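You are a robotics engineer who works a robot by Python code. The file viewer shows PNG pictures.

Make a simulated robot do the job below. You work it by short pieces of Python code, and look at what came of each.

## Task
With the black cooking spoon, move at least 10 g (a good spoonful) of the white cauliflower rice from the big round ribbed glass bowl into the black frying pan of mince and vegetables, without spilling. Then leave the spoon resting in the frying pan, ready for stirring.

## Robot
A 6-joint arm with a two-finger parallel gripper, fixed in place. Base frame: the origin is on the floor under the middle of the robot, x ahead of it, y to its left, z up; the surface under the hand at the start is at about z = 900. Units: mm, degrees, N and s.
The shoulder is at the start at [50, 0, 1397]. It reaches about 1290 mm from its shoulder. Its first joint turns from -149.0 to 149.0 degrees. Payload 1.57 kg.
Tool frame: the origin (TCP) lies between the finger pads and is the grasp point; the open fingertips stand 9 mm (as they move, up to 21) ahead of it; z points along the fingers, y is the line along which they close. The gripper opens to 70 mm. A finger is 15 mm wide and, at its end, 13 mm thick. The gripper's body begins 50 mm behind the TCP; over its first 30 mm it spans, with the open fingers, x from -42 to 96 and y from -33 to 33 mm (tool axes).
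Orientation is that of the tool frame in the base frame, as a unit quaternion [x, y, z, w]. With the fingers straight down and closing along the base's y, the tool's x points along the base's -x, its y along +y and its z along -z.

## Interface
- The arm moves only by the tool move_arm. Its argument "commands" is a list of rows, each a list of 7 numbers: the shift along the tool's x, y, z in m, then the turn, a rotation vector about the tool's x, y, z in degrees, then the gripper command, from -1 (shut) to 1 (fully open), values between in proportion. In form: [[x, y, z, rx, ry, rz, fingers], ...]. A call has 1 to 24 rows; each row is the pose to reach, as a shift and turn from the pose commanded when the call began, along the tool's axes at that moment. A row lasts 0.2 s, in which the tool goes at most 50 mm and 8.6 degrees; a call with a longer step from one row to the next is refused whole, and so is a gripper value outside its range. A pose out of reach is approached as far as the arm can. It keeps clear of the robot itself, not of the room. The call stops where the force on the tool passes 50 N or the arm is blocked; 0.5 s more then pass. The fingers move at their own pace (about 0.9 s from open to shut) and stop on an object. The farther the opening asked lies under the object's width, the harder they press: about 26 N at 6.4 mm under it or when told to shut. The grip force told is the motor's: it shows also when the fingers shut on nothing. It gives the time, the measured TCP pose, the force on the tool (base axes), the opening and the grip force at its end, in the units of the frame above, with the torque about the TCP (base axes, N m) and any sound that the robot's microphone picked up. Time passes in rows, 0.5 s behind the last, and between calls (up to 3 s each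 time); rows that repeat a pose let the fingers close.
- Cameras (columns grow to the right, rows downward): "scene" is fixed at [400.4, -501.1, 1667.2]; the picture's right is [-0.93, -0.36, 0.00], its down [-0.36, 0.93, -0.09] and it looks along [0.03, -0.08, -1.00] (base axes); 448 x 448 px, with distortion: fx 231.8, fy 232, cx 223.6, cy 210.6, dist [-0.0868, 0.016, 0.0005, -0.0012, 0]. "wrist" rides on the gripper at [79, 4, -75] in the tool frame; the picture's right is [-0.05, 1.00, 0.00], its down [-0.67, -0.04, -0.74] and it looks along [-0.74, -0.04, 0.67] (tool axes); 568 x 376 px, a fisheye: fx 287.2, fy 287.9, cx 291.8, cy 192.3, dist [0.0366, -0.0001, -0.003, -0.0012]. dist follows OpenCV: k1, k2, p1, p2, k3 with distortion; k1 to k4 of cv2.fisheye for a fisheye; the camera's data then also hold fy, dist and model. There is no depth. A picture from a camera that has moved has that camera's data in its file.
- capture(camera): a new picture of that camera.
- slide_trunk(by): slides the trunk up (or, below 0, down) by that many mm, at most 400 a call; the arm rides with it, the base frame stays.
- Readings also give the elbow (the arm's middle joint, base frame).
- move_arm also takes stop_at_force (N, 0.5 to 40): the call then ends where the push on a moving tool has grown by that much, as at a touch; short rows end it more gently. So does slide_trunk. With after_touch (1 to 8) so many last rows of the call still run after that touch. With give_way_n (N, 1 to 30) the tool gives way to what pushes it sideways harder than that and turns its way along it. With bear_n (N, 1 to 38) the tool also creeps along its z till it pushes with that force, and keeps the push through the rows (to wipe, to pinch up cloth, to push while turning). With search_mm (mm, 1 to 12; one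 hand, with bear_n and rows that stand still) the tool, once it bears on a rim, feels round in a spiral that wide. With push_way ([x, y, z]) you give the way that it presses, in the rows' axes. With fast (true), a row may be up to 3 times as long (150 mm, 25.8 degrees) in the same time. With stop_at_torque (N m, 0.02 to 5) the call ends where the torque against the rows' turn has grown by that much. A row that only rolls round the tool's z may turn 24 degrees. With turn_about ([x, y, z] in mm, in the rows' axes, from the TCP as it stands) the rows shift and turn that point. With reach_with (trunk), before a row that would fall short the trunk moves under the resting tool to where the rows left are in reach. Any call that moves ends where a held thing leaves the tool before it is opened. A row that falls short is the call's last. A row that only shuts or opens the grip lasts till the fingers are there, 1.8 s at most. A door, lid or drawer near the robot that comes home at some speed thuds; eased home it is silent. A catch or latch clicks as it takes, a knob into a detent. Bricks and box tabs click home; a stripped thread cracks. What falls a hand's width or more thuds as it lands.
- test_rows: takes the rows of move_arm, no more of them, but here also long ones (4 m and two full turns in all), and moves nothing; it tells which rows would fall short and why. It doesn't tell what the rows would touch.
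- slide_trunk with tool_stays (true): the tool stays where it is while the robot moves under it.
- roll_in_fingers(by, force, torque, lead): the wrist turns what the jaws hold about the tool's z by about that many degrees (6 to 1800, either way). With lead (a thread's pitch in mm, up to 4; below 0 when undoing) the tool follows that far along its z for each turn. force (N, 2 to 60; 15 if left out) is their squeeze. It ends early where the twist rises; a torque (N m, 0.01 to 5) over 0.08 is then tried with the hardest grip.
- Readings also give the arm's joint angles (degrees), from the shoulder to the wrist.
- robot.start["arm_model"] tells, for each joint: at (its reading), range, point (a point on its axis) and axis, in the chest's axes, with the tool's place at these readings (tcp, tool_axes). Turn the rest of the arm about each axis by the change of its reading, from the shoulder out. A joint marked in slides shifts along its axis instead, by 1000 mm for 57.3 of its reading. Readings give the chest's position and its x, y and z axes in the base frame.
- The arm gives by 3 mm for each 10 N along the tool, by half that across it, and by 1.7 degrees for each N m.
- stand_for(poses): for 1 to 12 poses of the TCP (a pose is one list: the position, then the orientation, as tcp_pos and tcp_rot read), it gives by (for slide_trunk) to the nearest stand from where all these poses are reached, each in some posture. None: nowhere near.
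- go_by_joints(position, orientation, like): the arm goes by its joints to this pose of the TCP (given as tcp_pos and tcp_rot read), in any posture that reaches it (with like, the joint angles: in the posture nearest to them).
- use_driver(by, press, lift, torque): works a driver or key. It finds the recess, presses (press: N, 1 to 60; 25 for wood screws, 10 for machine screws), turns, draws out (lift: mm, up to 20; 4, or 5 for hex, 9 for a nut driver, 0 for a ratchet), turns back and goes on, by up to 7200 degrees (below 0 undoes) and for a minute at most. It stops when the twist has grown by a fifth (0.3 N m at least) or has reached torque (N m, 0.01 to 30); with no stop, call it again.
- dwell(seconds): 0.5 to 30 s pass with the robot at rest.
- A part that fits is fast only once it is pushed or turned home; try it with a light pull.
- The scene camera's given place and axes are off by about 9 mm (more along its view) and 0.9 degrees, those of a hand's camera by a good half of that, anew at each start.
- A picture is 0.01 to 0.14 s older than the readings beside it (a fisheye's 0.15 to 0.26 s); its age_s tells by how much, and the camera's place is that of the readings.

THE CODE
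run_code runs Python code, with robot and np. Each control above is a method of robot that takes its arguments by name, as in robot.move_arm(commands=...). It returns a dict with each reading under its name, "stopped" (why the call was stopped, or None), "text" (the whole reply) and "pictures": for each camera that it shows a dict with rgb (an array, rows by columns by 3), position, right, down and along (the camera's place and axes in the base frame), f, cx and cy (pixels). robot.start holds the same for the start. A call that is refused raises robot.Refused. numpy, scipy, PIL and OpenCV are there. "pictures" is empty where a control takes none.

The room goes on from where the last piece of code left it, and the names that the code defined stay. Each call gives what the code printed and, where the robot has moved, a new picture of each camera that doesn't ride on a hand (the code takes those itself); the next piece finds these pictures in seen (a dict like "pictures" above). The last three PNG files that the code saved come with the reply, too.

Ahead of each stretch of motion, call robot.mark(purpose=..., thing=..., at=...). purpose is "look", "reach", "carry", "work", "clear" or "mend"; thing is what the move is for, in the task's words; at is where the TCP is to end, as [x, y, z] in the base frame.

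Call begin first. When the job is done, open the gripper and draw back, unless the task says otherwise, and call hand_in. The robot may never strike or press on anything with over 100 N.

Request:
begin()

```text
The code runs in /workdir/runs/start0.
t: 0.0
tcp_pos: [618.8, -269.6, 1211.3]
tcp_rot: [0.0, 1.0, 0.0, 0.0]
contact_force: [0.5, -0.3, 0.6]
wrist_torque: [0.05, -0.01, -0.03]
opening: 69.5
grip_force: 0.1
joint angles: [25.4, 0.0, 4.7, 3.8, 0.0, -90.0, -25.4]
elbow: [528.0, -228.8, 1398.0]
trunk travel left (down, up): [-892.0, 78.0]
chest position: [0.6, -0.8, 1397.1]
chest axes: [[1.0, 0.0002, -0.0001], [-0.0002, 1.0, 0.0], [0.0001, 0.0, 1.0]]
at 0 s; pictures: scene
```

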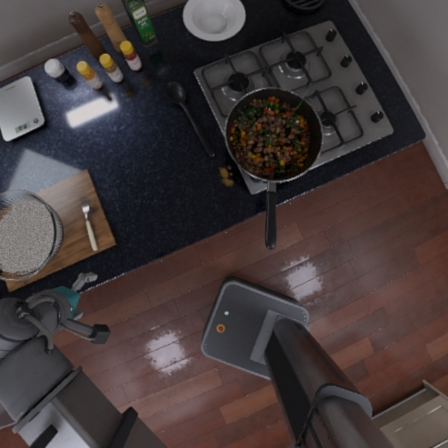

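```python
from PIL import Image
import cv2, json
s=robot.start
print({k:v for k,v in s.items() if k not in('pictures',)})
def save(p,name,sc=2):
    im=Image.fromarray(p['rgb']); im=im.resize((im.width*sc,im.height*sc),Image.LANCZOS); im.save(name)
r=robot.capture(camera='scene'); sc0=r['pictures']['scene']; save(sc0,'scene.png',3)
print({k:v for k,v in sc0.items() if k!='rgb'})
r=robot.capture(camera='wrist'); w0=r['pictures']['wrist']; save(w0,'wrist.png',2)
print({k:v for k,v in w0.items() if k!='rgb'})
```

```text
{'stopped': None, 'text': 't: 0.0\ntcp_pos: [618.8, -269.6, 1211.3]\ntcp_rot: [0.0, 1.0, 0.0, 0.0]\ncontact_force: [0.5, -0.3, 0.6]\nwrist_torque: [0.05, -0.01, -0.03]\nopening: 69.5\ngrip_force: 0.1\njoint angles: [25.4, 0.0, 4.7, 3.8, 0.0, -90.0, -25.4]\nelbow: [528.0, -228.8, 1398.0]\ntrunk travel left (down, up): [-892.0, 78.0]\nchest position: [0.6, -0.8, 1397.1]\nchest axes: [[1.0, 0.0002, -0.0001], [-0.0002, 1.0, 0.0], [0.0001, 0.0, 1.0]]', 't': 0.0, 'tcp_pos': [618.8, -269.6, 1211.3], 'tcp_rot': [0.0, 1.0, 0.0, 0.0], 'contact_force': [0.5, -0.3, 0.6], 'wrist_torque': [0.05, -0.01, -0.03], 'opening': 69.5, 'grip_force': 0.1, 'joint angles': [25.4, 0.0, 4.7, 3.8, 0.0, -90.0, -25.4], 'elbow': [528.0, -228.8, 1398.0], 'trunk travel left (down, up)': [-892.0, 78.0], 'chest position': [0.6, -0.8, 1397.1], 'chest axes': [[1.0, 0.0002, -0.0001], [-0.0002, 1.0, 0.0], [0.0001, 0.0, 1.0]], 'arm_model': {'at': [25.4, 0.0, 4.74, 3.83, 0.0, -90.0, -25.41], 'range': [[-147.0, 147.0], [0.0, 0.0], [0.0, 18.0], [0.0, 18.0], [-164.0, 164.0], [-115.0, 115.0], [-172.0, 172.0]], 'point': [[49.9, 0.0, -109.8], [49.9, 0.0, 0.2], [449.8, -189.9, 0.2], [528.2, -227.1, 0.2], [528.2, -227.1, 0.2], [618.5, -270.0, 0.2], [618.5, -270.0, -64.8]], 'axis': [[0.0001, 0.0, -1.0], [0.0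, 0.0, 0.0], [0.9033, -0.429, 0.0001], [0.9033, -0.429, 0.0001], [0.9033, -0.429, 0.0001], [-0.429, -0.9033, 0.0001], [0.0, -0.0001, -1.0]], 'slides': [False, False, True, True, False, False, False], 'tcp': [618.5, -270.1, -185.9], 'tool_axes': [[-1.0, -0.0002, 0.0], [-0.0002, 1.0, -0.0001], [0.0, -0.0001, -1.0]]}}
{'position': array([ 400.4, -501.1, 1667.2]), 'right': array([-0.9317, -0.3632,  0.    ]), 'down': array([-0.3617,  0.9279, -0.09  ]), 'along': array([ 0.0327, -0.0838, -0.9959]), 'f': 231.8, 'cx': 223.6, 'cy': 210.6, 'fy': 232.0, 'dist': array([-0.0868,  0.016 ,  0.0005, -0.0012,  0.    ]), 'model': 'radial', 'age_s': 0.038}
{'position': array([ 539.8, -266.2, 1286.2]), 'right': array([ 5.210e-02,  9.986e-01, -5.000e-04]), 'down': array([ 0.6658, -0.0343,  0.7453]), 'along': array([ 0.7443, -0.0391, -0.6667]), 'f': 287.2, 'cx': 291.8, 'cy': 192.3, 'fy': 287.9, 'dist': array([ 0.0366, -0.0001, -0.003 , -0.0012]), 'model': 'fisheye', 'age_s': 0.171}
at 0 s; pictures: scene.png, wrist.png
```

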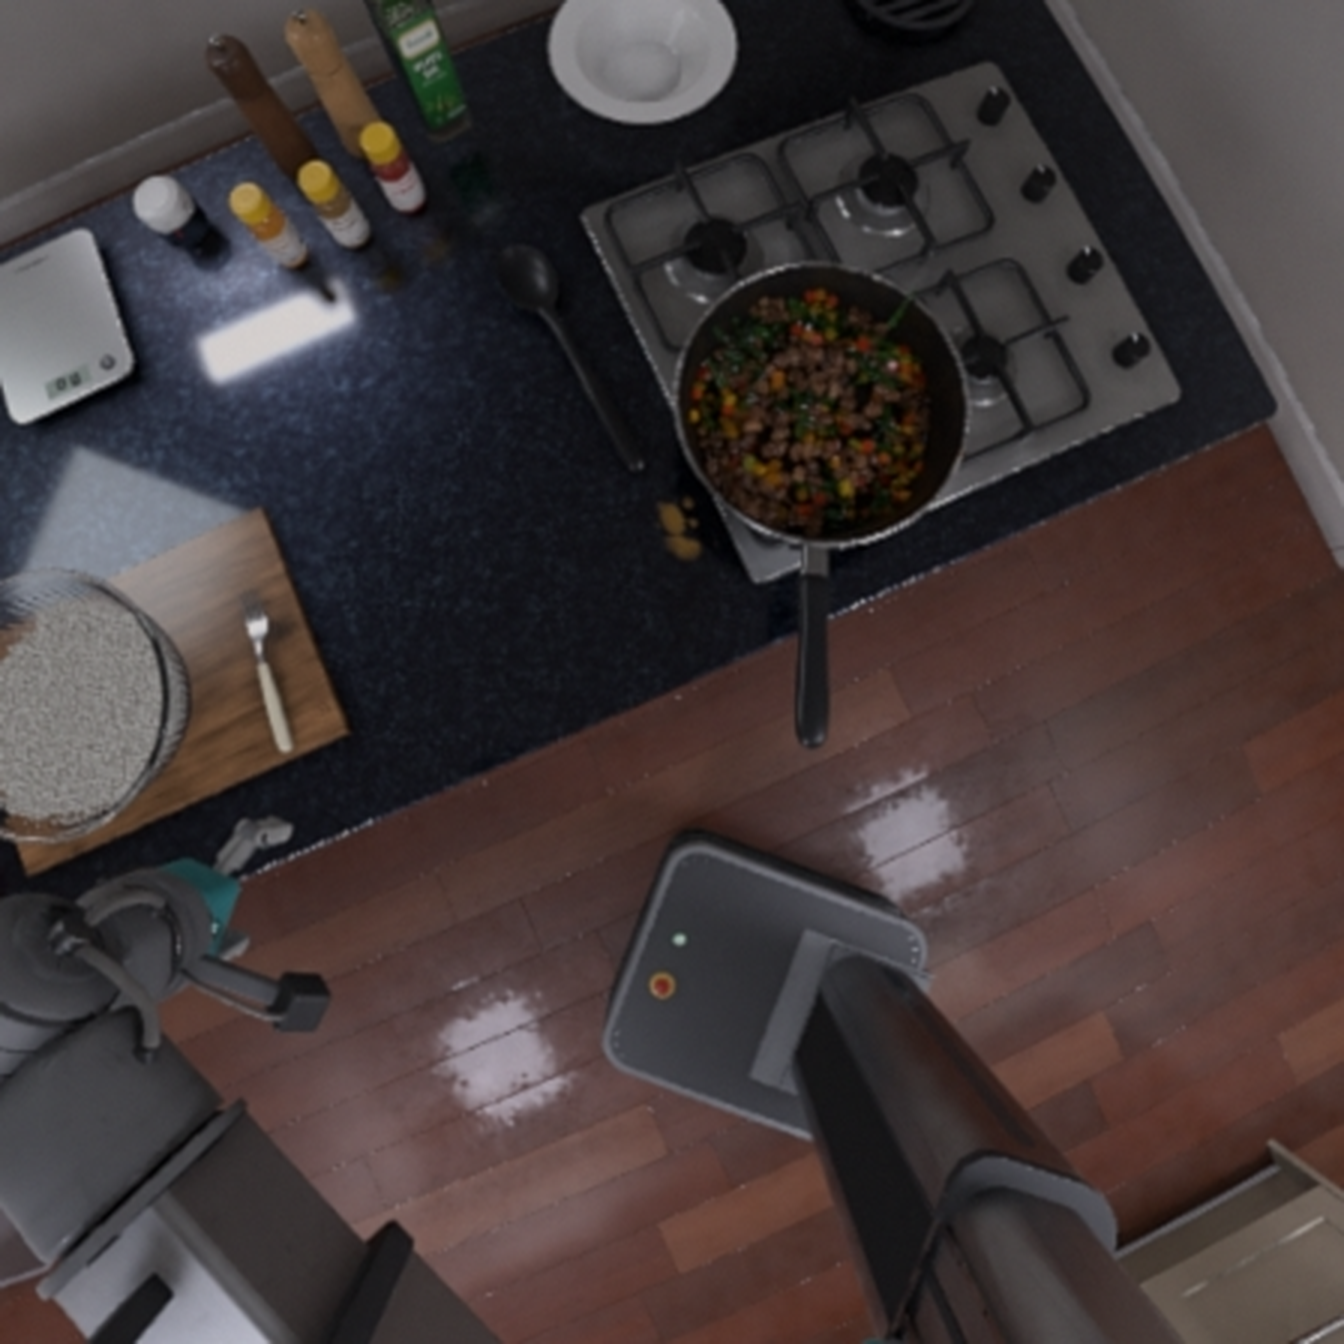

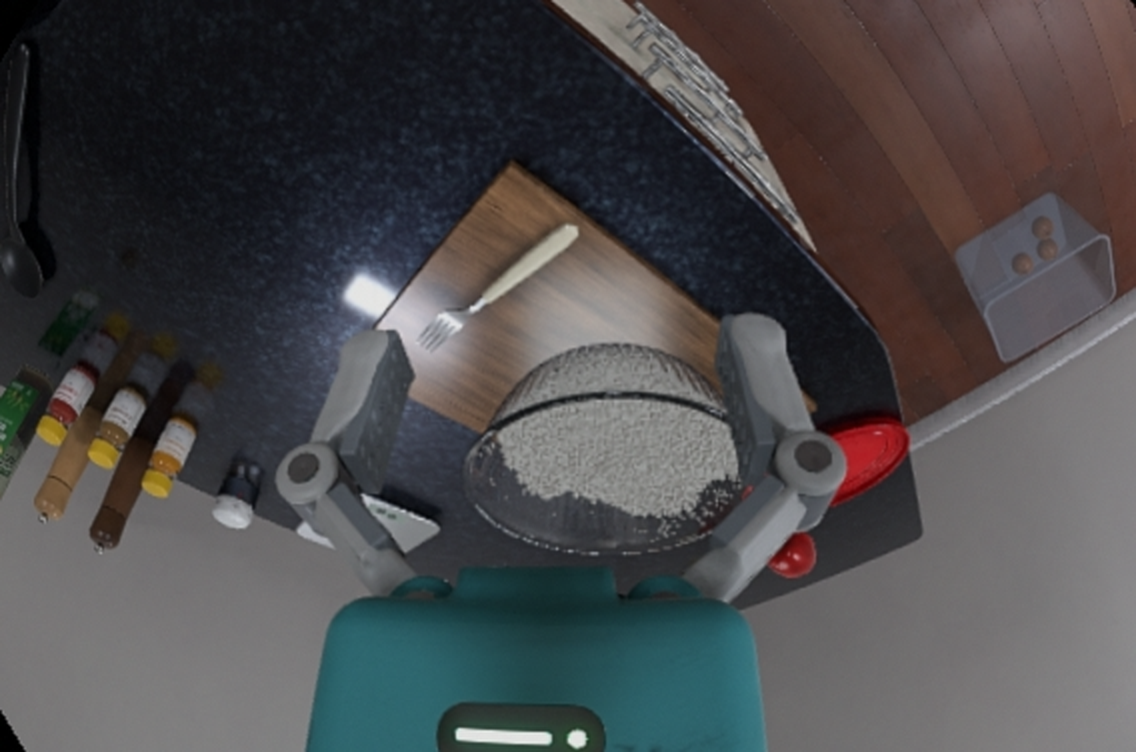

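```python
from scipy.spatial.transform import Rotation as Rot, Slerp
np.set_printoptions(precision=1,suppress=True,linewidth=150)
def Kof(p): return np.array([[p['f'],0,p['cx']],[0,p['fy'],p['cy']],[0,0,1.]])
def Rof(p): return np.array([p['right'],p['down'],p['along']]).T
def ray(p,uv):
    uv=np.array(uv,float).reshape(-1,1,2)
    if p['model']=='fisheye': n=cv2.fisheye.undistortPoints(uv,Kof(p),np.array(p['dist'],float))
    else: n=cv2.undistortPointsIter(uv,Kof(p),np.array(p['dist'],float),None,None,(3,100,1e-9))
    n=n.reshape(-1,2); d=np.c_[n,np.ones(len(n))]@Rof(p).T
    return d/np.linalg.norm(d,axis=1)[:,None]
def onz(p,uv,z):
    d=ray(p,uv); o=np.array(p['position']); return o+d*((z-o[2])/d[:,2])[:,None]
def proj(p,P):
    P=np.array(P,float).reshape(-1,3); c=(P-np.array(p['position']))@Rof(p)
    if p['model']=='fisheye':
        r=np.hypot(c[:,0],c[:,1]); th=np.arctan2(r,c[:,2]); k=p['dist']
        td=th*(1+k[0]*th**2+k[1]*th**4+k[2]*th**6+k[3]*th**8)
        return np.c_[p['f']*td*c[:,0]/r+p['cx'],p['fy']*td*c[:,1]/r+p['cy']]
    return cv2.projectPoints(c,np.zeros(3),np.zeros(3),Kof(p),np.array(p['dist'],float))[0].reshape(-1,2)
def tri(obs):
    A=np.zeros((3,3));b=np.zeros(3)
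    for p,uv in obs:
        d=ray(p,uv)[0];M=np.eye(3)-np.outer(d,d);A+=M;b+=M@np.array(p['position'])
    X=np.linalg.solve(A,b)
    return X,[np.round(proj(p,X)[0]-np.array(uv),1) for p,uv in obs]
def crop(p,box,sc,name,gamma=1.0):
    a=(255*(p['rgb']/255.)**gamma).astype(np.uint8)
    im=Image.fromarray(a).crop(box); im=im.resize((im.width*sc,im.height*sc),Image.BICUBIC); im.save(name); return im
def ortho(p,x0,x1,y0,y1,z,res=1,gamma=0.7):
    # picture: right = -x, down = +y
    xs=np.arange(x1,x0,-res); ys=np.arange(y0,y1,res)
    X,Y=np.meshgrid(xs,ys); uv=proj(p,np.c_[X.ravel(),Y.ravel(),np.full(X.size,z)]).astype(np.float32)
    a=(255*(p['rgb']/255.)**gamma).astype(np.uint8)
    return cv2.remap(a,uv[:,0].reshape(X.shape),uv[:,1].reshape(X.shape),cv2.INTER_CUBIC)
S=lambda u,v,k=3:((u+.5)/k-.5,(v+.5)/k-.5)
print('spoon tip',onz(sc0,S(513,245),915),'end',onz(sc0,S(638,470),915),'neck',onz(sc0,S(547,312),910))
print('fork end',tri([(sc0,S(286,750)),(w0,S(574,229,2))]))
print('board corner',tri([(sc0,S(349,733)),(w0,S(513,162,2))]))
print('board corner2',tri([(sc0,S(261,508)),(w0,S(356,362,2))]))
print('spoon end',tri([(sc0,S(638,470)),(w0,S(24,42,2))]))
print('spoon tip',tri([(sc0,S(513,245)),(w0,S(33,296,2))]))
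print('cap',tri([(sc0,S(247,199)),(w0,S(156,487,2))]))
crop(sc0,(150,65,240,175),10,'a.png',0.55)
crop(w0,(0,0,70,170),6,'b.png',0.55)
crop(w0,(210,150,400,300),6,'c.png',0.9)
print(robot.test_rows(commands=[[0,0,0.25,0,0,0,1]])['text'])
```

```text
spoon tip [[ 766.8 -925.1  915. ]] end [[ 526.3 -720.5  915. ]] neck [[ 697.1 -861.9  910. ]]
fork end (array([ 778.3, -287.5,  909.4]), [array([-0.8,  0.1]), array([-0.6, -1.4])])
board corner (array([ 724.9, -329. ,  894.8]), [array([-0.8, -0.1]), array([-0.4, -1.7])])
board corner2 (array([ 936.6, -527.7,  884.4]), [array([-0.8, -0. ]), array([-0.5, -1. ])])
spoon end (array([ 530.6, -726.6,  894.8]), [array([-0.2, -0.2]), array([-0. , -0.6])])
spoon tip (array([ 791. , -945.8,  879.3]), [array([-1.6, -0.7]), array([-0.8, -2.4])])
cap (array([1046.2, -841.8,  980.8]), [array([-0.3, -0.1]), array([-0.2, -0.3])])
would fall short: row 1 (row 1: the arm can't take that pose from this posture; short by 250.0 mm and 0.0 degrees; the last pose is in reach with the trunk moved by -250.0 mm; with reach_with the robot looks for a place from which the rows are in reach)
at 0 s; pictures: scene, a.png, b.png, c.png
```

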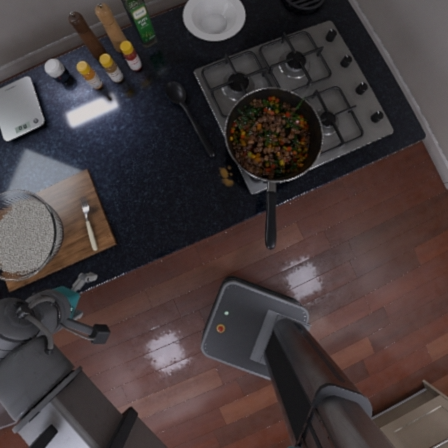

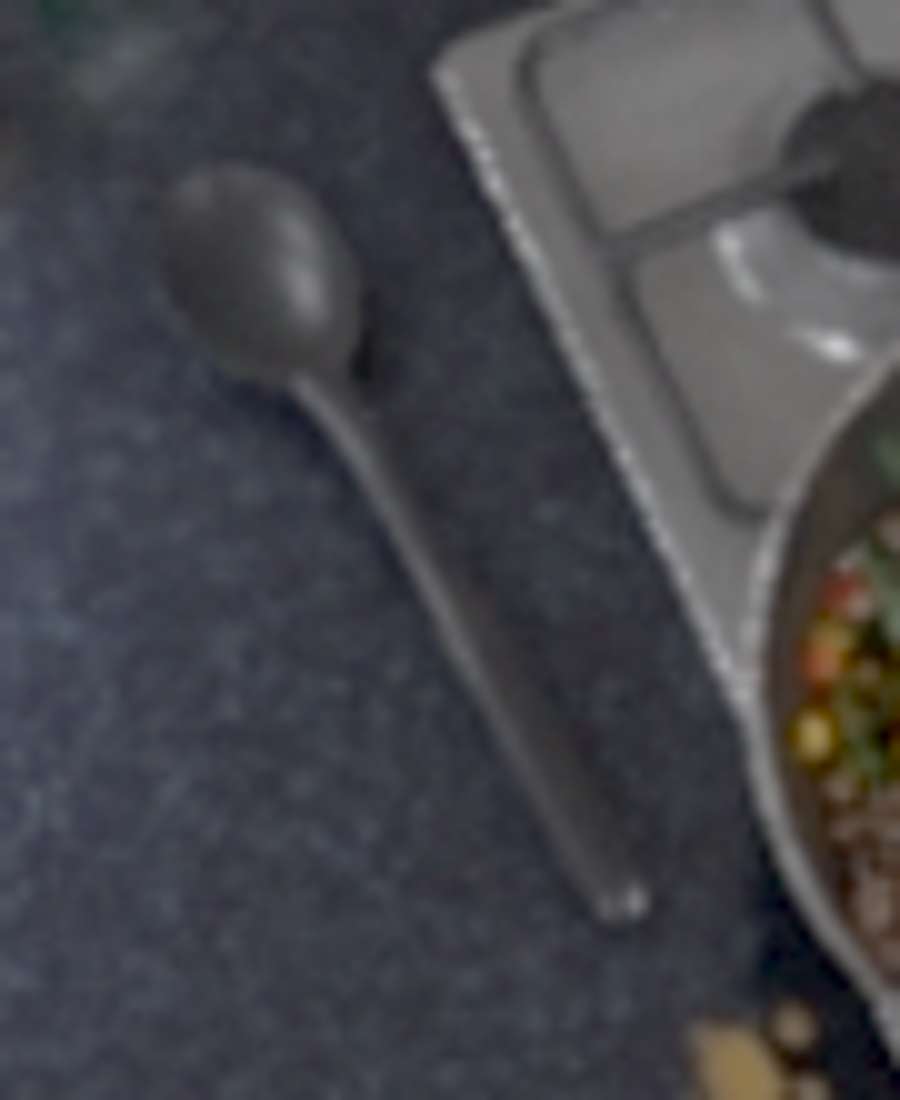

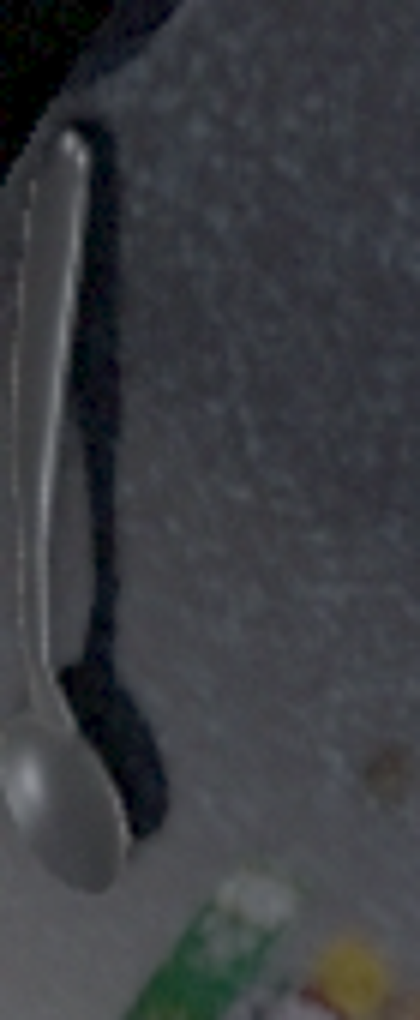

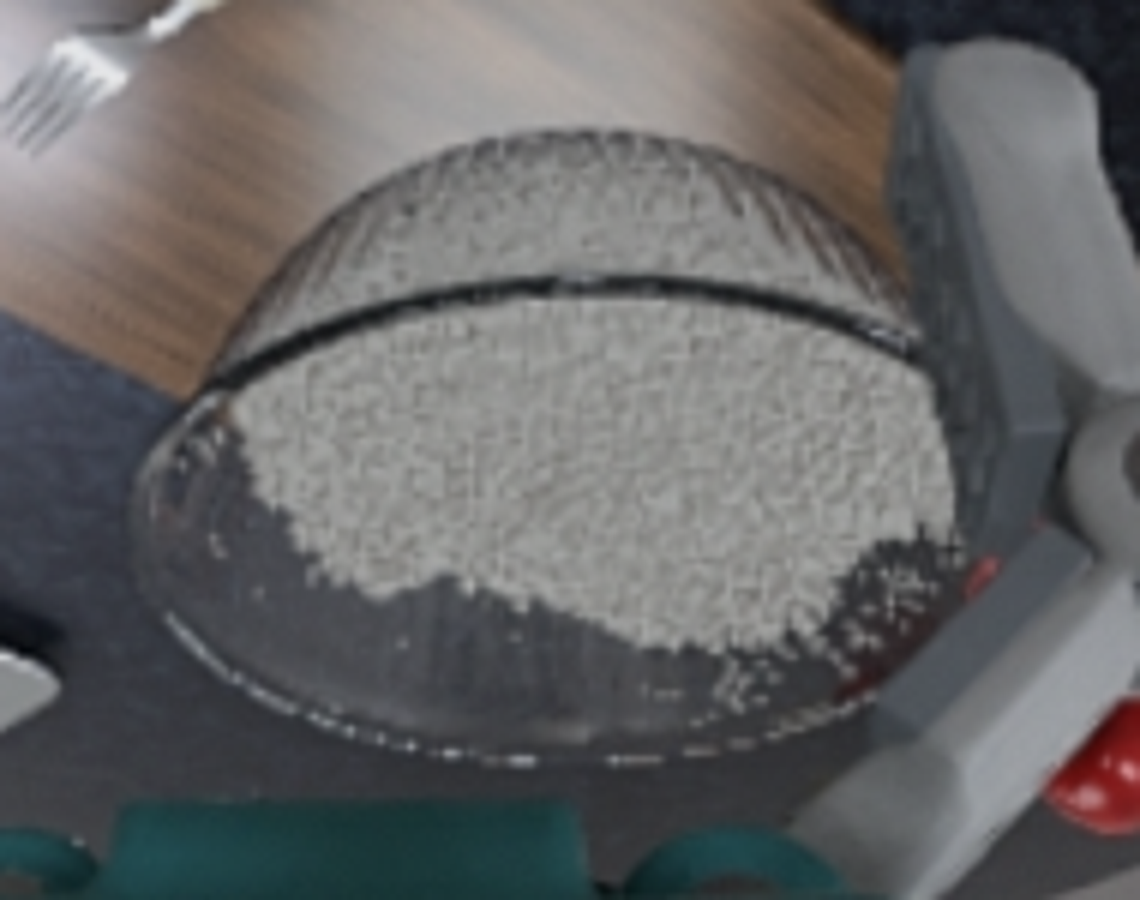

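```python
for row in ([0,0,0.005,0,0,0,1],[0,0,0.02,0,0,0,1],[0,0,0.04,0,0,0,1],[0,0,0.06,0,0,0,1],[0,0,0.1,0,0,0,1],[0,0,-0.03,0,0,0,1],[0,0,0,0,20,0,1],[0,0,0,0,45,0,1],[0,0,0,30,0,0,1],[0,-0.4,0,0,0,40,1],[-0.4,0,0,0,0,0,1],[0.15,0,0,0,0,0,1]):
    print(row, robot.test_rows(commands=[row])['text'])
print(robot.test_rows(commands=[[0,0,0.01*i,0,0,0,1] for i in range(1,20)]))
print(robot.stand_for(poses=[[600,-770,920,0,1,0,0]]))
print([m for m in dir(robot) if not m.startswith('_')])
```

```text
[0, 0, 0.005, 0, 0, 0, 1] would fall short: row 1 (row 1: the arm can't take that pose from this posture; short by 5.0 mm and 0.0 degrees; no clear posture reaches the last pose from here; with reach_with the robot looks for a place from which the rows are in reach)
[0, 0, 0.02, 0, 0, 0, 1] would fall short: row 1 (row 1: the arm can't take that pose from this posture; short by 20.0 mm and 0.0 degrees; no clear posture reaches the last pose from here; with reach_with the robot looks for a place from which the rows are in reach)
[0, 0, 0.04, 0, 0, 0, 1] would fall short: row 1 (row 1: the arm can't take that pose from this posture; short by 40.0 mm and 0.0 degrees; no clear posture reaches the last pose from here; with reach_with the robot looks for a place from which the rows are in reach)
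[0, 0, 0.06, 0, 0, 0, 1] would fall short: row 1 (row 1: the arm can't take that pose from this posture; short by 60.0 mm and 0.0 degrees; no clear posture reaches the last pose from here; with reach_with the robot looks for a place from which the rows are in reach)
[0, 0, 0.1, 0, 0, 0, 1] would fall short: row 1 (row 1: the arm can't take that pose from this posture; short by 100.0 mm and 0.0 degrees; the last pose is in reach with the trunk moved by -100.0 mm; with reach_with the robot looks for a place from which the rows are in reach)
[0, 0, -0.03, 0, 0, 0, 1] would fall short: row 1 (row 1: the arm can't take that pose from this posture; short by 30.0 mm and 0.0 degrees; no clear posture reaches the last pose from here; with reach_with the robot looks for a place from which the rows are in reach)
[0, 0, 0, 0, 20, 0, 1] would fall short: row 1 (row 1: the arm can't take that pose from this posture; short by 1.0 mm and 13.0 degrees; no clear posture reaches the last pose from here; it does with the tool turned by [0.0, -15.0, 0.0] degrees about the base axes; with reach_with the robot looks for a place from which the rows are in reach)
[0, 0, 0, 0, 45, 0, 1] would fall short: row 1 (row 1: the arm can't take that pose from this posture; short by 2.0 mm and 38.0 degrees; no clear posture reaches the last pose from here; with reach_with the robot looks for a place from which the rows are in reach)
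[0, 0, 0, 30, 0, 0, 1] would fall short: row 1 (row 1: the arm can't take that pose from this posture; short by 2.0 mm and 23.0 degrees; no clear posture reaches the last pose from here; it does with the tool turned by [30.0, 0.0, 0.0] degrees about the base axes; with reach_with the robot looks for a place from which the rows are in reach)
[0, -0.4, 0, 0, 0, 40, 1] every row is in reach
[-0.4, 0, 0, 0, 0, 0, 1] every row is in reach
[0.15, 0, 0, 0, 0, 0, 1] every row is in reach
{'stopped': None, 'text': "would fall short: row 1, 2, 3, 4, 5, 6, 7, 8, 9, 10, 11, 12, 13, 14, 15, 16, 17, 18, 19 (row 1: the arm can't take that pose from this posture; short by 10.0 mm and 0.0 degrees; no clear posture reaches the last pose from here; with reach_with the robot looks for a place from which the rows are in reach)", 'would fall short': "row 1, 2, 3, 4, 5, 6, 7, 8, 9, 10, 11, 12, 13, 14, 15, 16, 17, 18, 19 (row 1: the arm can't take that pose from this posture; short by 10.0 mm and 0.0 degrees; no clear posture reaches the last pose from here; with reach_with the robot looks for a place from which the rows are in reach)", 'pictures': {}}
{'stopped': None, 'text': 'by: None', 'by': None, 'pictures': {}}
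['Refused', 'start']
at 0 s; pictures: scene
```

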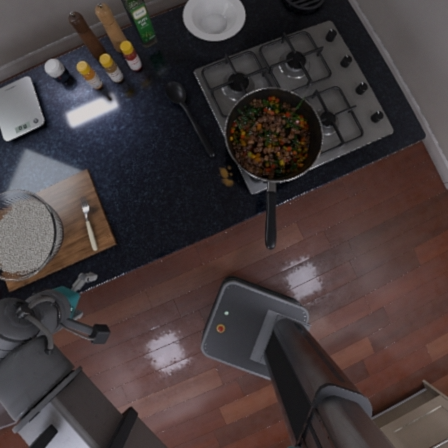

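```python
crop(sc0,(0,170,120,300),9,'a.png',0.8)
crop(sc0,(210,75,340,255),7,'b.png',0.6)
crop(sc0,(0,260,150,448),6,'c.png',0.7)
```

```text
at 0 s; pictures: a.png, b.png, c.png
```

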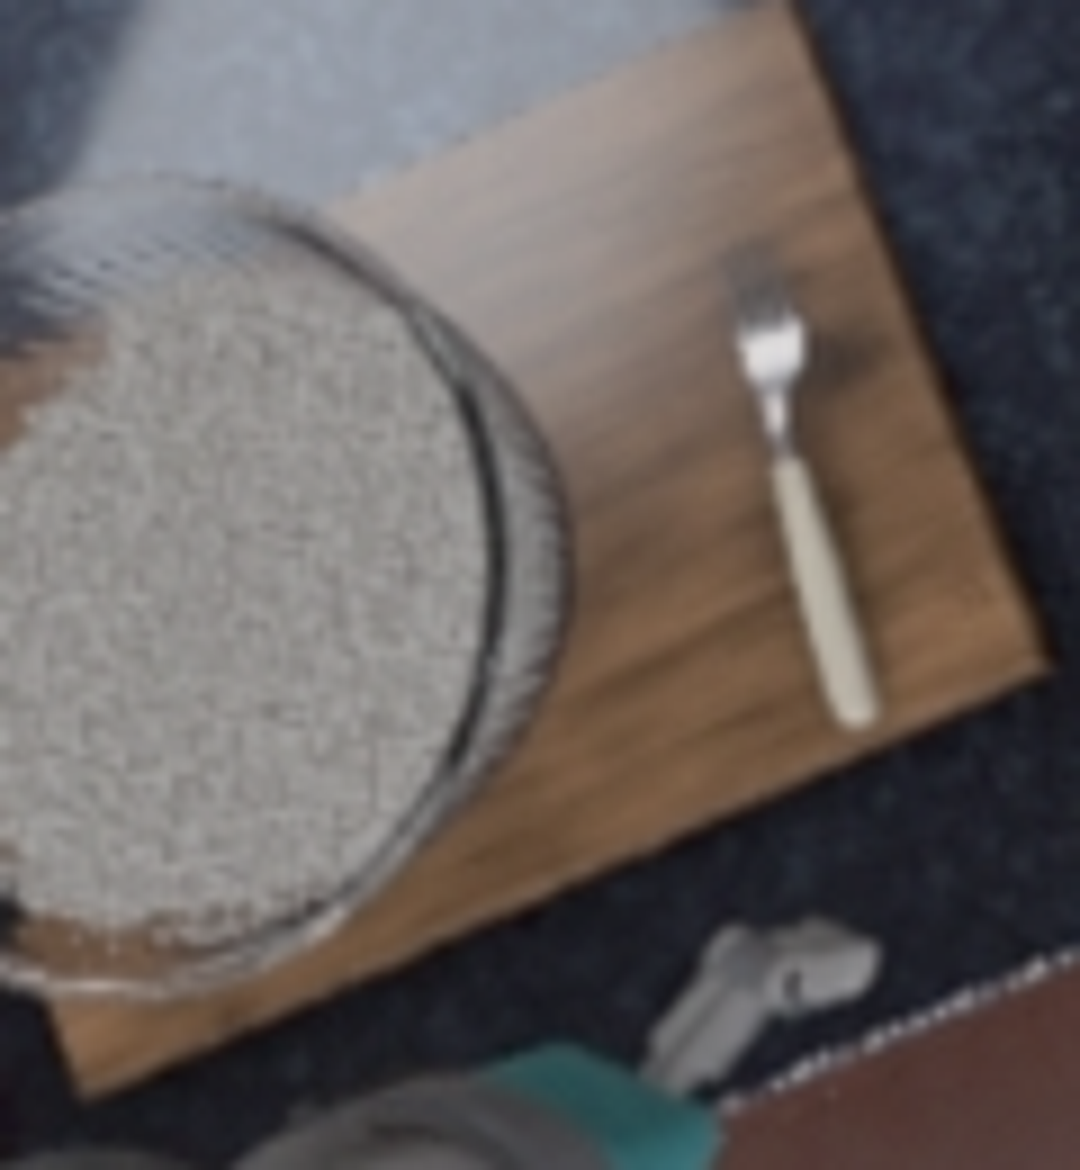

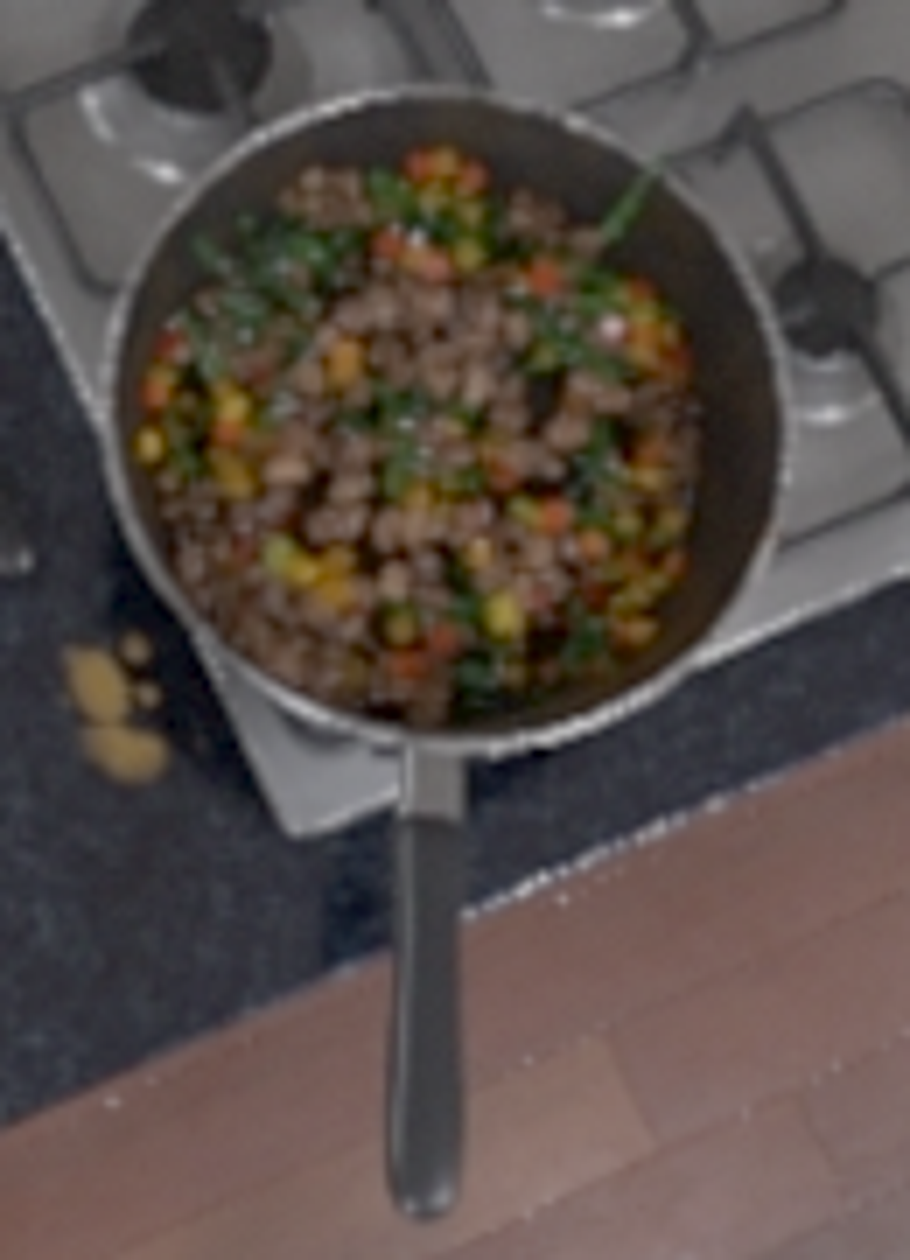

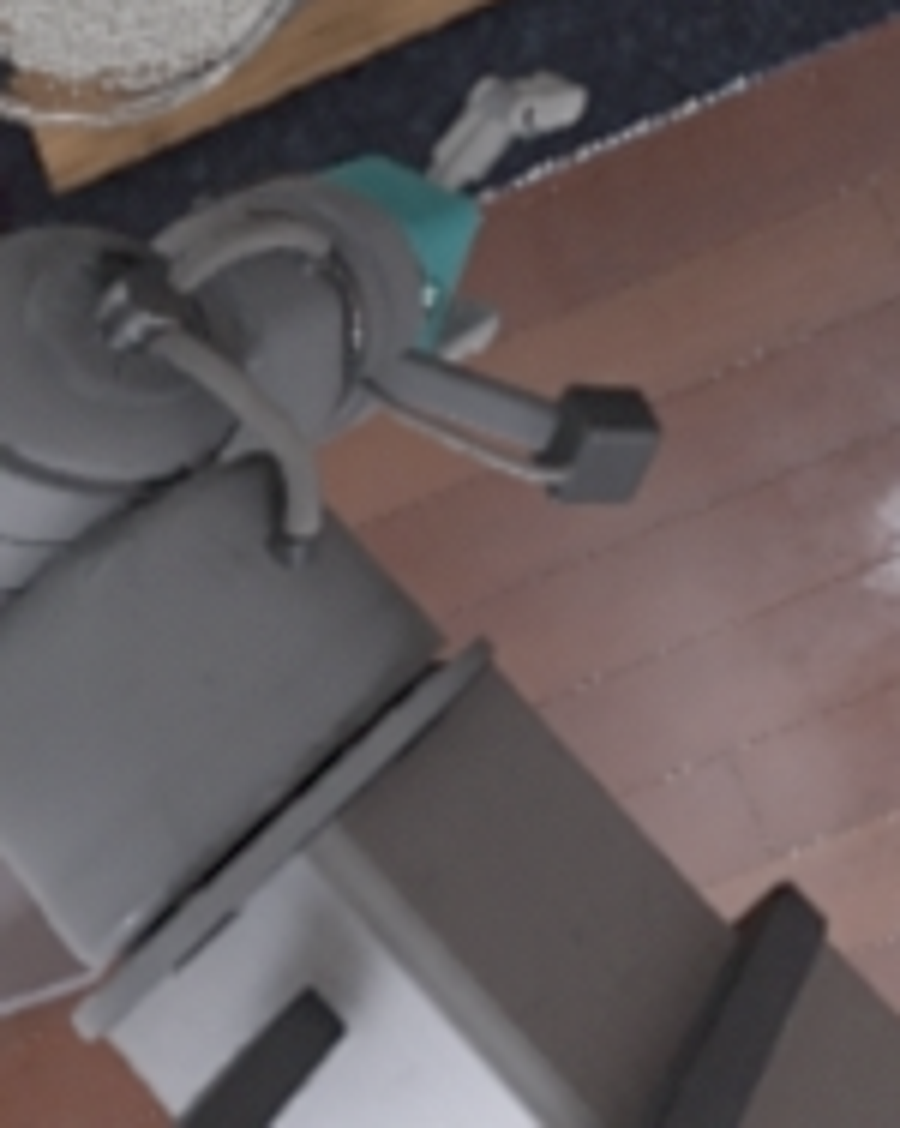

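```python
from scipy.optimize import least_squares
def C(pts,box,k): return (np.array(pts,float)+.5)/k-.5+np.array(box[:2])
def circ(P):
    A=np.c_[2*P[:,:2],np.ones(len(P))]; c=np.linalg.lstsq(A,(P[:,:2]**2).sum(1),rcond=None)[0]
    R=np.sqrt(c[2]+c[0]**2+c[1]**2); return np.r_[c[:2],R,np.std(np.hypot(*(P[:,:2]-c[:2]).T))]
bowl_s=C([(10,210),(80,185),(160,177),(240,197),(310,238),(400,310),(465,400),(495,520),(494,640),(460,760),(400,840),(320,915),(220,972),(130,992),(30,978)],(0,170),9)
bowl_w=C([(580,284),(440,292),(320,332),(220,388),(150,465),(135,540),(175,630),(250,690),(350,733),(520,762),(640,760),(750,742),(850,705),(900,342),(760,298)],(210,150),6)
pan_s=C([(430,92),(300,117),(200,185),(135,280),(108,400),(125,520),(200,635),(300,708),(430,745),(560,732),(680,665),(760,560),(790,430),(770,310),(700,200),(580,122)],(210,75),7)
for z in (980,990,1000,1010,1020,1030,1040):
    print(z,circ(onz(sc0,bowl_s,z)),circ(onz(w0,bowl_w,z)),'pan',circ(onz(sc0,pan_s,z)), onz(sc0,C([(425,1215)],(210,75),7),z))
print('finger',(proj(sc0,[[618.8,-269.6-41,1202.3],[618.8,-269.6+41,1202.3],[539.8,-266.2,1286.2]])-[0,260]+.5)*6)
for z in (1290,1300,1310): print(onz(sc0,C([(570,388),(640,390),(660,430),(630,502),(560,502)],(0,260),6),z))
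print(onz(sc0,C([(340,520),(90,950),(490,660),(110,1040),(730,930)],(0,260),6),1397))
```

```text
980 [1013.9 -248.8  141.8    2.3] [1044.6 -262.4  151.7    0.8] pan [ 364.3 -843.8  154.3    1.2] [[ 254.2 -505.4  980. ]]
990 [1005.  -252.5  139.7    2.3] [1028.1 -262.6  146.7    0.8] pan [ 364.9 -838.8  152.1    1.1] [[ 256.3 -505.4  990. ]]
1000 [ 996.  -256.2  137.6    2.2] [1011.6 -262.7  141.8    0.7] pan [ 365.4 -833.8  149.8    1.1] [[ 258.4 -505.3 1000. ]]
1010 [ 987.1 -259.8  135.6    2.2] [ 995.1 -262.8  136.8    0.7] pan [ 365.9 -828.8  147.6    1.1] [[ 260.5 -505.3 1010. ]]
1020 [ 978.2 -263.5  133.5    2.2] [ 978.6 -262.9  131.8    0.7] pan [ 366.4 -823.8  145.3    1.1] [[ 262.7 -505.2 1020. ]]
1030 [ 969.2 -267.2  131.4    2.1] [ 962.1 -263.   126.9    0.7] pan [ 367.  -818.8  143.1    1.1] [[ 264.8 -505.1 1030. ]]
1040 [ 960.3 -270.9  129.4    2.1] [ 945.6 -263.2  121.9    0.6] pan [ 367.5 -813.8  140.9    1.1] [[ 266.9 -505.1 1040. ]]
finger [[537.6 120.1]
 [450.2 344.7]
 [561.5 441.2]]
[[ 541.4 -282.9 1290. ]
 [ 522.9 -290.3 1290. ]
 [ 513.8 -282.5 1290. ]
 [ 514.4 -260.9 1290. ]
 [ 532.5 -252.9 1290. ]]
[[ 537.6 -288.6 1300. ]
 [ 519.7 -295.9 1300. ]
 [ 510.8 -288.3 1300. ]
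 [ 511.4 -267.3 1300. ]
 [ 529.  -259.5 1300. ]]
[[ 533.9 -294.4 1310. ]
 [ 516.5 -301.5 1310. ]
 [ 507.8 -294.  1310. ]
 [ 508.3 -273.6 1310. ]
 [ 525.5 -266.  1310. ]]
[[ 535.6 -301.2 1397. ]
 [ 552.  -200.3 1397. ]
 [ 496.9 -288.5 1397. ]
 [ 541.2 -186.1 1397. ]
 [ 433.5 -258.5 1397. ]]
at 0 s; pictures: none, as the robot has not moved
```

```python
a=ortho(sc0,480,880,-1030,-660,900,0.6,0.5); b=ortho(w0,480,880,-1030,-660,900,0.6,0.5)
Image.fromarray(np.hstack([a,b])).save('a.png')
```

```text
at 0 s; pictures: a.png
```

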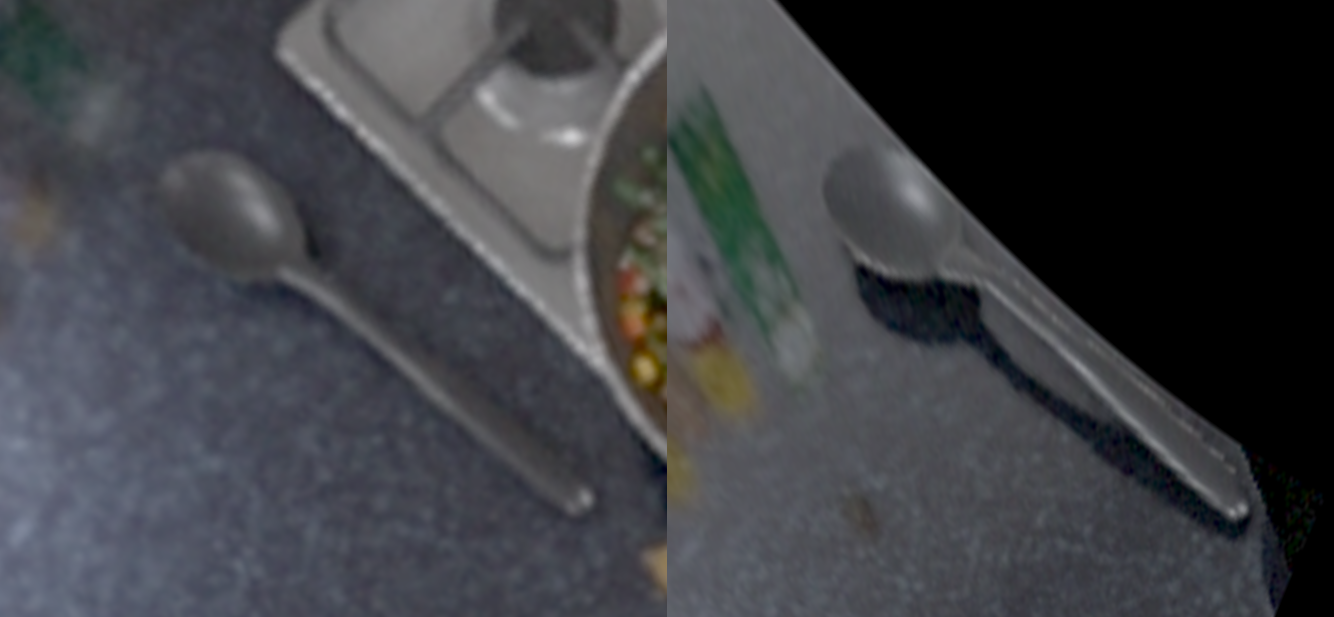

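```python
LW=186.1
R0=Rot.from_quat([0,1,0,0]).as_matrix()
def Rz(a): return Rot.from_euler('z',a,degrees=True).as_matrix()
def Ry(a): return Rot.from_euler('y',a,degrees=True).as_matrix()
def Rx(a): return Rot.from_euler('x',a,degrees=True).as_matrix()
TILT=20.
def Rsp(az,pitch=0,roll=0): return Rz(az)@Ry(pitch)@Rx(roll)     # spoon frame: x to its tip, z up; pitch>0 tip down
def Rtool(az,pitch=0,roll=0): return Rsp(az,pitch,roll)@Ry(-TILT)@R0
st=dict(p=np.array(s['tcp_pos'],float),R=R0.copy(),g=1.0)
def zw(): return st['p'][2]-LW*st['R'][2,2]
def gcmd(mm): return mm/35.-1
def mkrows(poses):
    rows=[];pp,Rp=st['p'],st['R'];ms=0;ma=0
    for p,R,g in poses:
        rows.append([*map(float,st['R'].T@(p-st['p'])/1000),*map(float,Rot.from_matrix(st['R'].T@R).as_rotvec(degrees=True)),float(g)])
        ms=max(ms,np.linalg.norm(p-pp));ma=max(ma,np.degrees(Rot.from_matrix(Rp.T@R).magnitude()));pp,Rp=p,R
    return rows,ms,ma
log=[]
def run(poses,test=False,**kw):
    rows,ms,ma=mkrows(poses)
    t=robot.test_rows(commands=rows)['text']; print(len(rows),'rows; max step %.1f mm %.1f deg;'%(ms,ma),t)
    if test or 'every row' not in t: return None
    r=robot.move_arm(commands=rows,**kw); print(r['text']); log.append(r)
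    if r['stopped']: st.update(p=np.array(r['tcp_pos'],float),R=Rot.from_quat(r['tcp_rot']).as_matrix(),g=poses[-1][2]); print('STOPPED',r['stopped'])
    else: st.update(p=poses[-1][0].copy(),R=poses[-1][1].copy(),g=poses[-1][2])
    print('commanded',st['p']); return r
def trunk(by,**kw):
    r=robot.slide_trunk(by=float(by),**kw); print(r['text']); log.append(r)
    if r['stopped']: st['p'][2]=r['chest position'][2]+0.3+LW*st['R'][2,2]; print('STOPPED',r['stopped'])
    else: st['p'][2]+=by
    print('commanded',st['p']); return r
def ease(n,a=0.25):
    t=np.linspace(0,1,2001); v=np.minimum(1,np.minimum(t,1-t)/a); v=0.5-0.5*np.cos(np.pi*v); c=np.cumsum(v); c/=c[-1]
    return np.interp(np.arange(1,n+1)/n,t,c)
def P(xy,R,g): return (np.array([xy[0],xy[1],zw()+LW*R[2,2]]),R,g)
def line(xy,R,g,n,a=0.25):
    sl=Slerp([0,1],Rot.from_matrix([st['R'],R]))
    return [P(st['p'][:2]+(np.array(xy)-st['p'][:2])*u,sl(min(u,1)).as_matrix(),g) for u in ease(n,a)]
def wrist(name='wrist.png',gamma=0.65):
    r=robot.capture(camera='wrist'); p=r['pictures']['wrist']; crop(p,(0,0,568,376),2,name,gamma); return p
AZ=-39.5; dsp=Rz(AZ)[:2,0]; end=np.array([529,-724.])
xy=end+72*dsp
robot.mark(purpose='reach',thing='black cooking spoon',at=[float(xy[0]),float(xy[1]),923.])
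r=run(line(xy,Rtool(AZ),gcmd(48),15))
w1=wrist()
```

```text
15 rows; max step 44.6 mm 3.9 deg; every row is in reach
t: 3.3
tcp_pos: [585.0, -770.6, 1221.0]
tcp_rot: [0.333, 0.927, -0.061, 0.162]
contact_force: [-0.5, 0.0, -0.2]
wrist_torque: [0.0, -0.01, 0.0]
opening: 47.5
grip_force: 0.1
joint angles: [56.4, 0.0, 11.7, 11.0, 5.8, -70.8, -17.9]
elbow: [478.1, -644.5, 1398.5]
joints allow a turn about the tool's z of: [190.0, -150.0]
trunk travel left (down, up): [-892.0, 78.0]
chest position: [0.6, -0.9, 1397.2]
chest axes: [[1.0, 0.0002, -0.0001], [-0.0002, 1.0, 0.0001], [0.0001, -0.0001, 1.0]]
commanded [ 584.6 -769.8 1222.5]
at 3 s; pictures: scene, wrist.png
```

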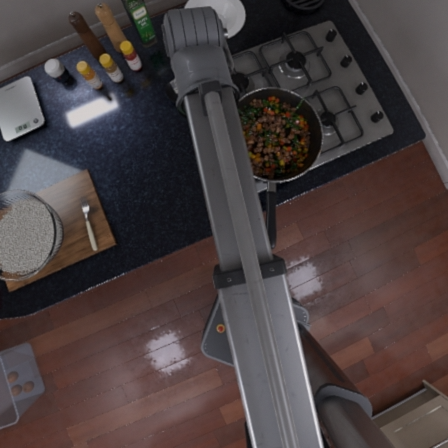

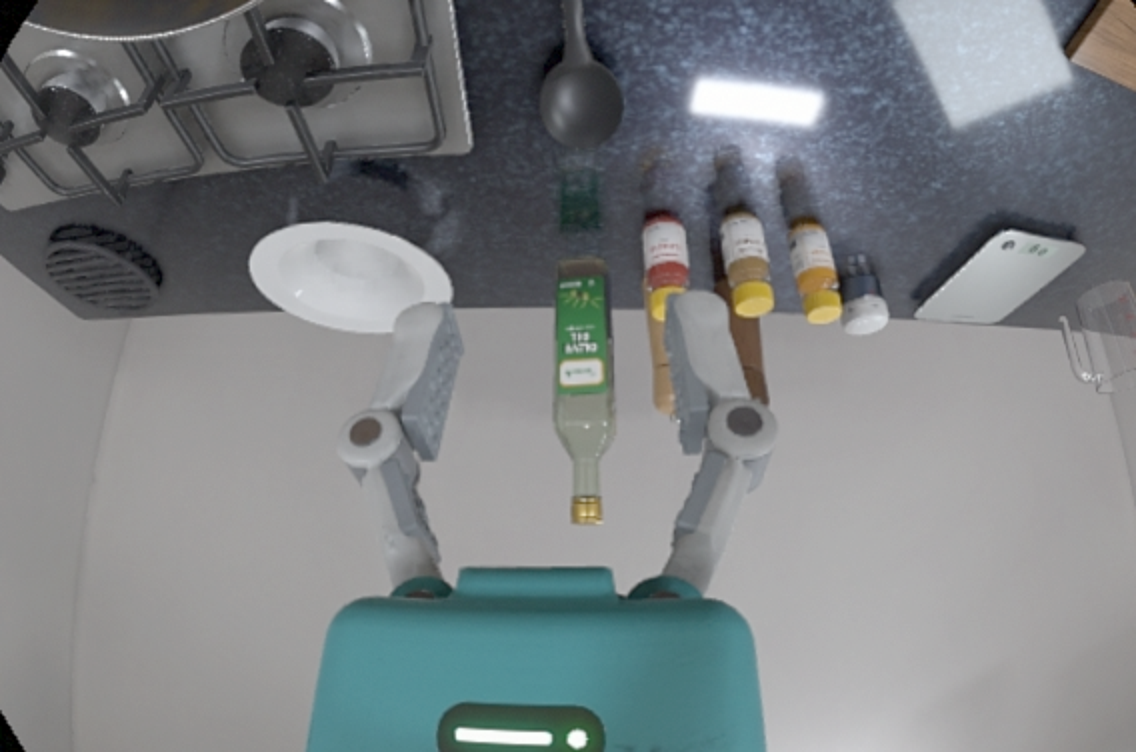

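```python
sc1=seen['scene']
pan_w=C([(30,30),(70,36),(120,38),(170,33),(220,20),(258,3)],(0,0),2)
for z in (980,990,1000,1010,1020,1030):
    c=circ(onz(sc0,pan_s,z)); Q=onz(w1,pan_w,z); print(z,c,np.hypot(*(Q[:,:2]-c[:2]).T)-c[2])
print('tip',tri([(sc0,S(511,246)),(w1,S(583,149,2))]))
print('hob corner',tri([(sc0,S(582,215)),(w1,S(471,151,2))]))
print('board corner2',tri([(sc0,S(261,508)),(w1,S(1069,57,2))]))
print('cap',tri([(sc0,S(247,199)),(w0,S(156,487,2)),(w1,S(824,312,2))]))
print('burner',tri([(sc0,S(716,245)),(w1,S(287,71,2))]))
crop(w1,(240,0,340,90),10,'a.png',0.5)
```

```text
980 [ 364.3 -843.8  154.3    1.2] [31.1 24.1 17.8 13.2  9.9  7.5]
990 [ 364.9 -838.8  152.1    1.1] [27.  21.  15.9 12.4  9.9  8. ]
1000 [ 365.4 -833.8  149.8    1.1] [23.  18.  14.1 11.6 10.   8.6]
1010 [ 365.9 -828.8  147.6    1.1] [19.1 15.2 12.4 10.9 10.1  9.2]
1020 [ 366.4 -823.8  145.3    1.1] [15.4 12.6 10.9 10.3 10.2  9.8]
1030 [ 367.  -818.8  143.1    1.1] [11.9 10.1  9.5  9.8 10.5 10.5]
tip (array([ 760. , -920. ,  930.5]), [array([ 0.9, -1.3]), array([ 2.9, -1.5])])
hob corner (array([ 685.2, -965.1,  957.6]), [array([ 1.1, -0.3]), array([2.5, 0.1])])
board corner2 (array([ 930.8, -531.2,  895.6]), [array([-0.8, -1.2]), array([ 0.6, -2.5])])
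cap (array([1049.9, -846.7,  981.4]), [array([-0.7, -1.7]), array([-0.8,  0.6]), array([ 1.3, -3.4])])
burner (array([ 536.2, -979.1,  964.2]), [array([-0.6, -0.7]), array([-1. , -1.9])])
at 3 s; pictures: a.png
```

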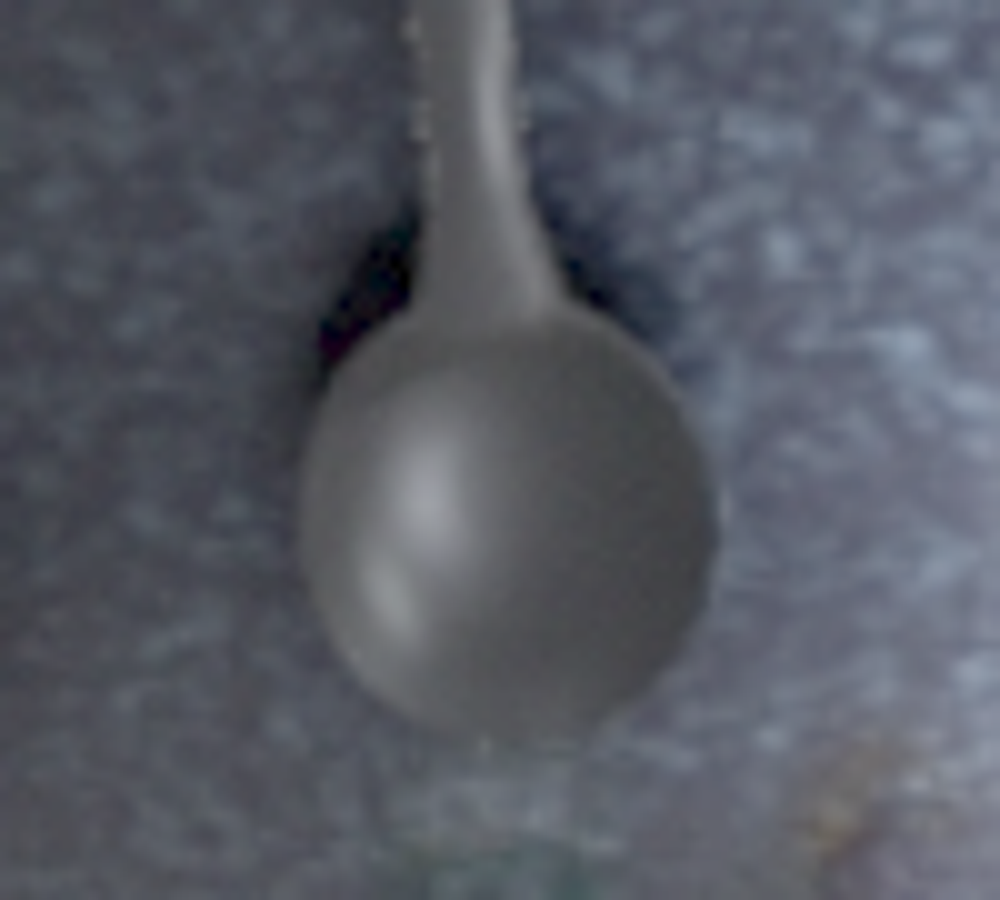

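```python
r=trunk(-235)
w2=wrist(gamma=0.55)
```

```text
t: 6.5
tcp_pos: [584.7, -770.6, 986.5]
tcp_rot: [0.332, 0.927, -0.058, 0.164]
contact_force: [-0.4, 0.1, 0.1]
wrist_torque: [-0.02, 0.02, -0.02]
opening: 47.5
grip_force: 0.0
joint angles: [56.4, 0.0, 11.7, 10.9, 6.0, -70.8, -17.9]
elbow: [481.0, -645.4, 1163.8]
trunk travel left (down, up): [-657.0, 313.0]
chest position: [-0.9, 0.2, 1161.2]
chest axes: [[1.0, 0.0002, 0.0], [-0.0002, 1.0, 0.0001], [0.0, -0.0001, 1.0]]
commanded [ 584.6 -769.8  987.5]
at 6 s; pictures: scene, wrist.png
```

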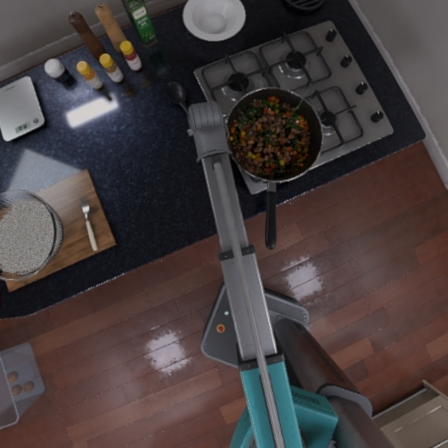

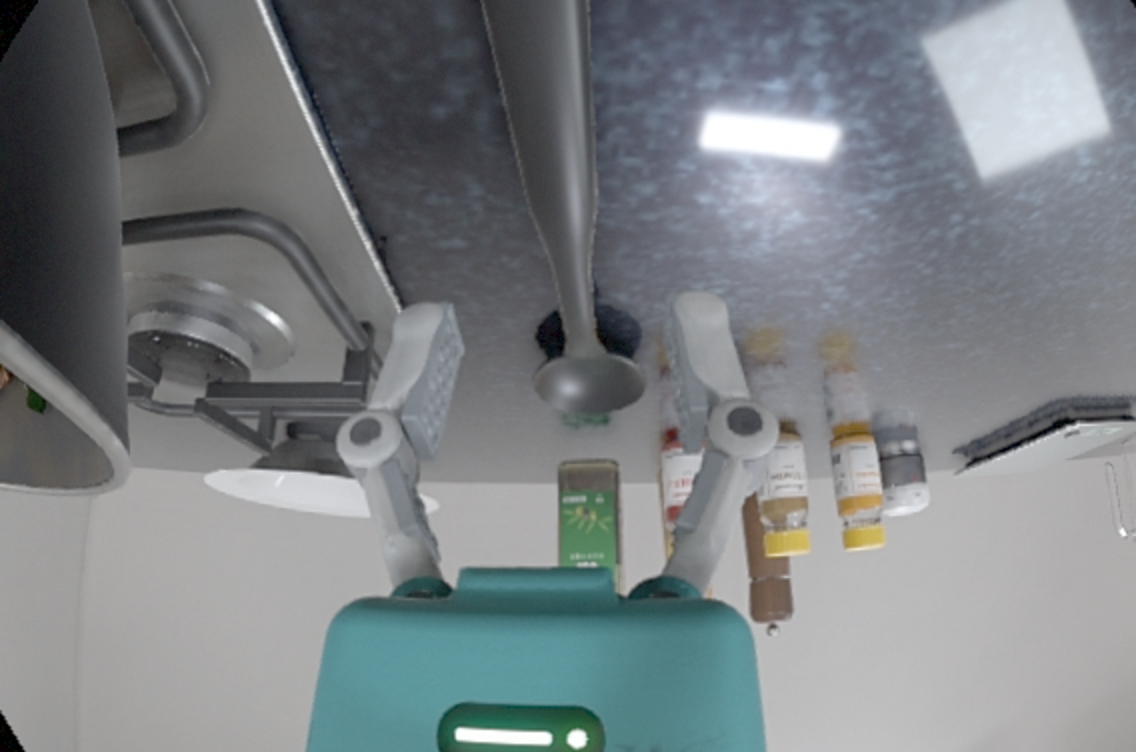

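```python
sc2=seen['scene']
box=(500,1100,-1100,-450)
ims=[ortho(p,*box,900,1,0.55) for p in (sc0,w0,w1,w2)]
Image.fromarray(np.vstack([np.hstack(ims[:2]),np.hstack(ims[2:])])).save('a.png')
crop(w2,(160,130,400,260),6,'b.png',0.7)
print(w2['position'])
```

```text
[ 510.8 -702.5 1031.6]
at 6 s; pictures: a.png, b.png
```

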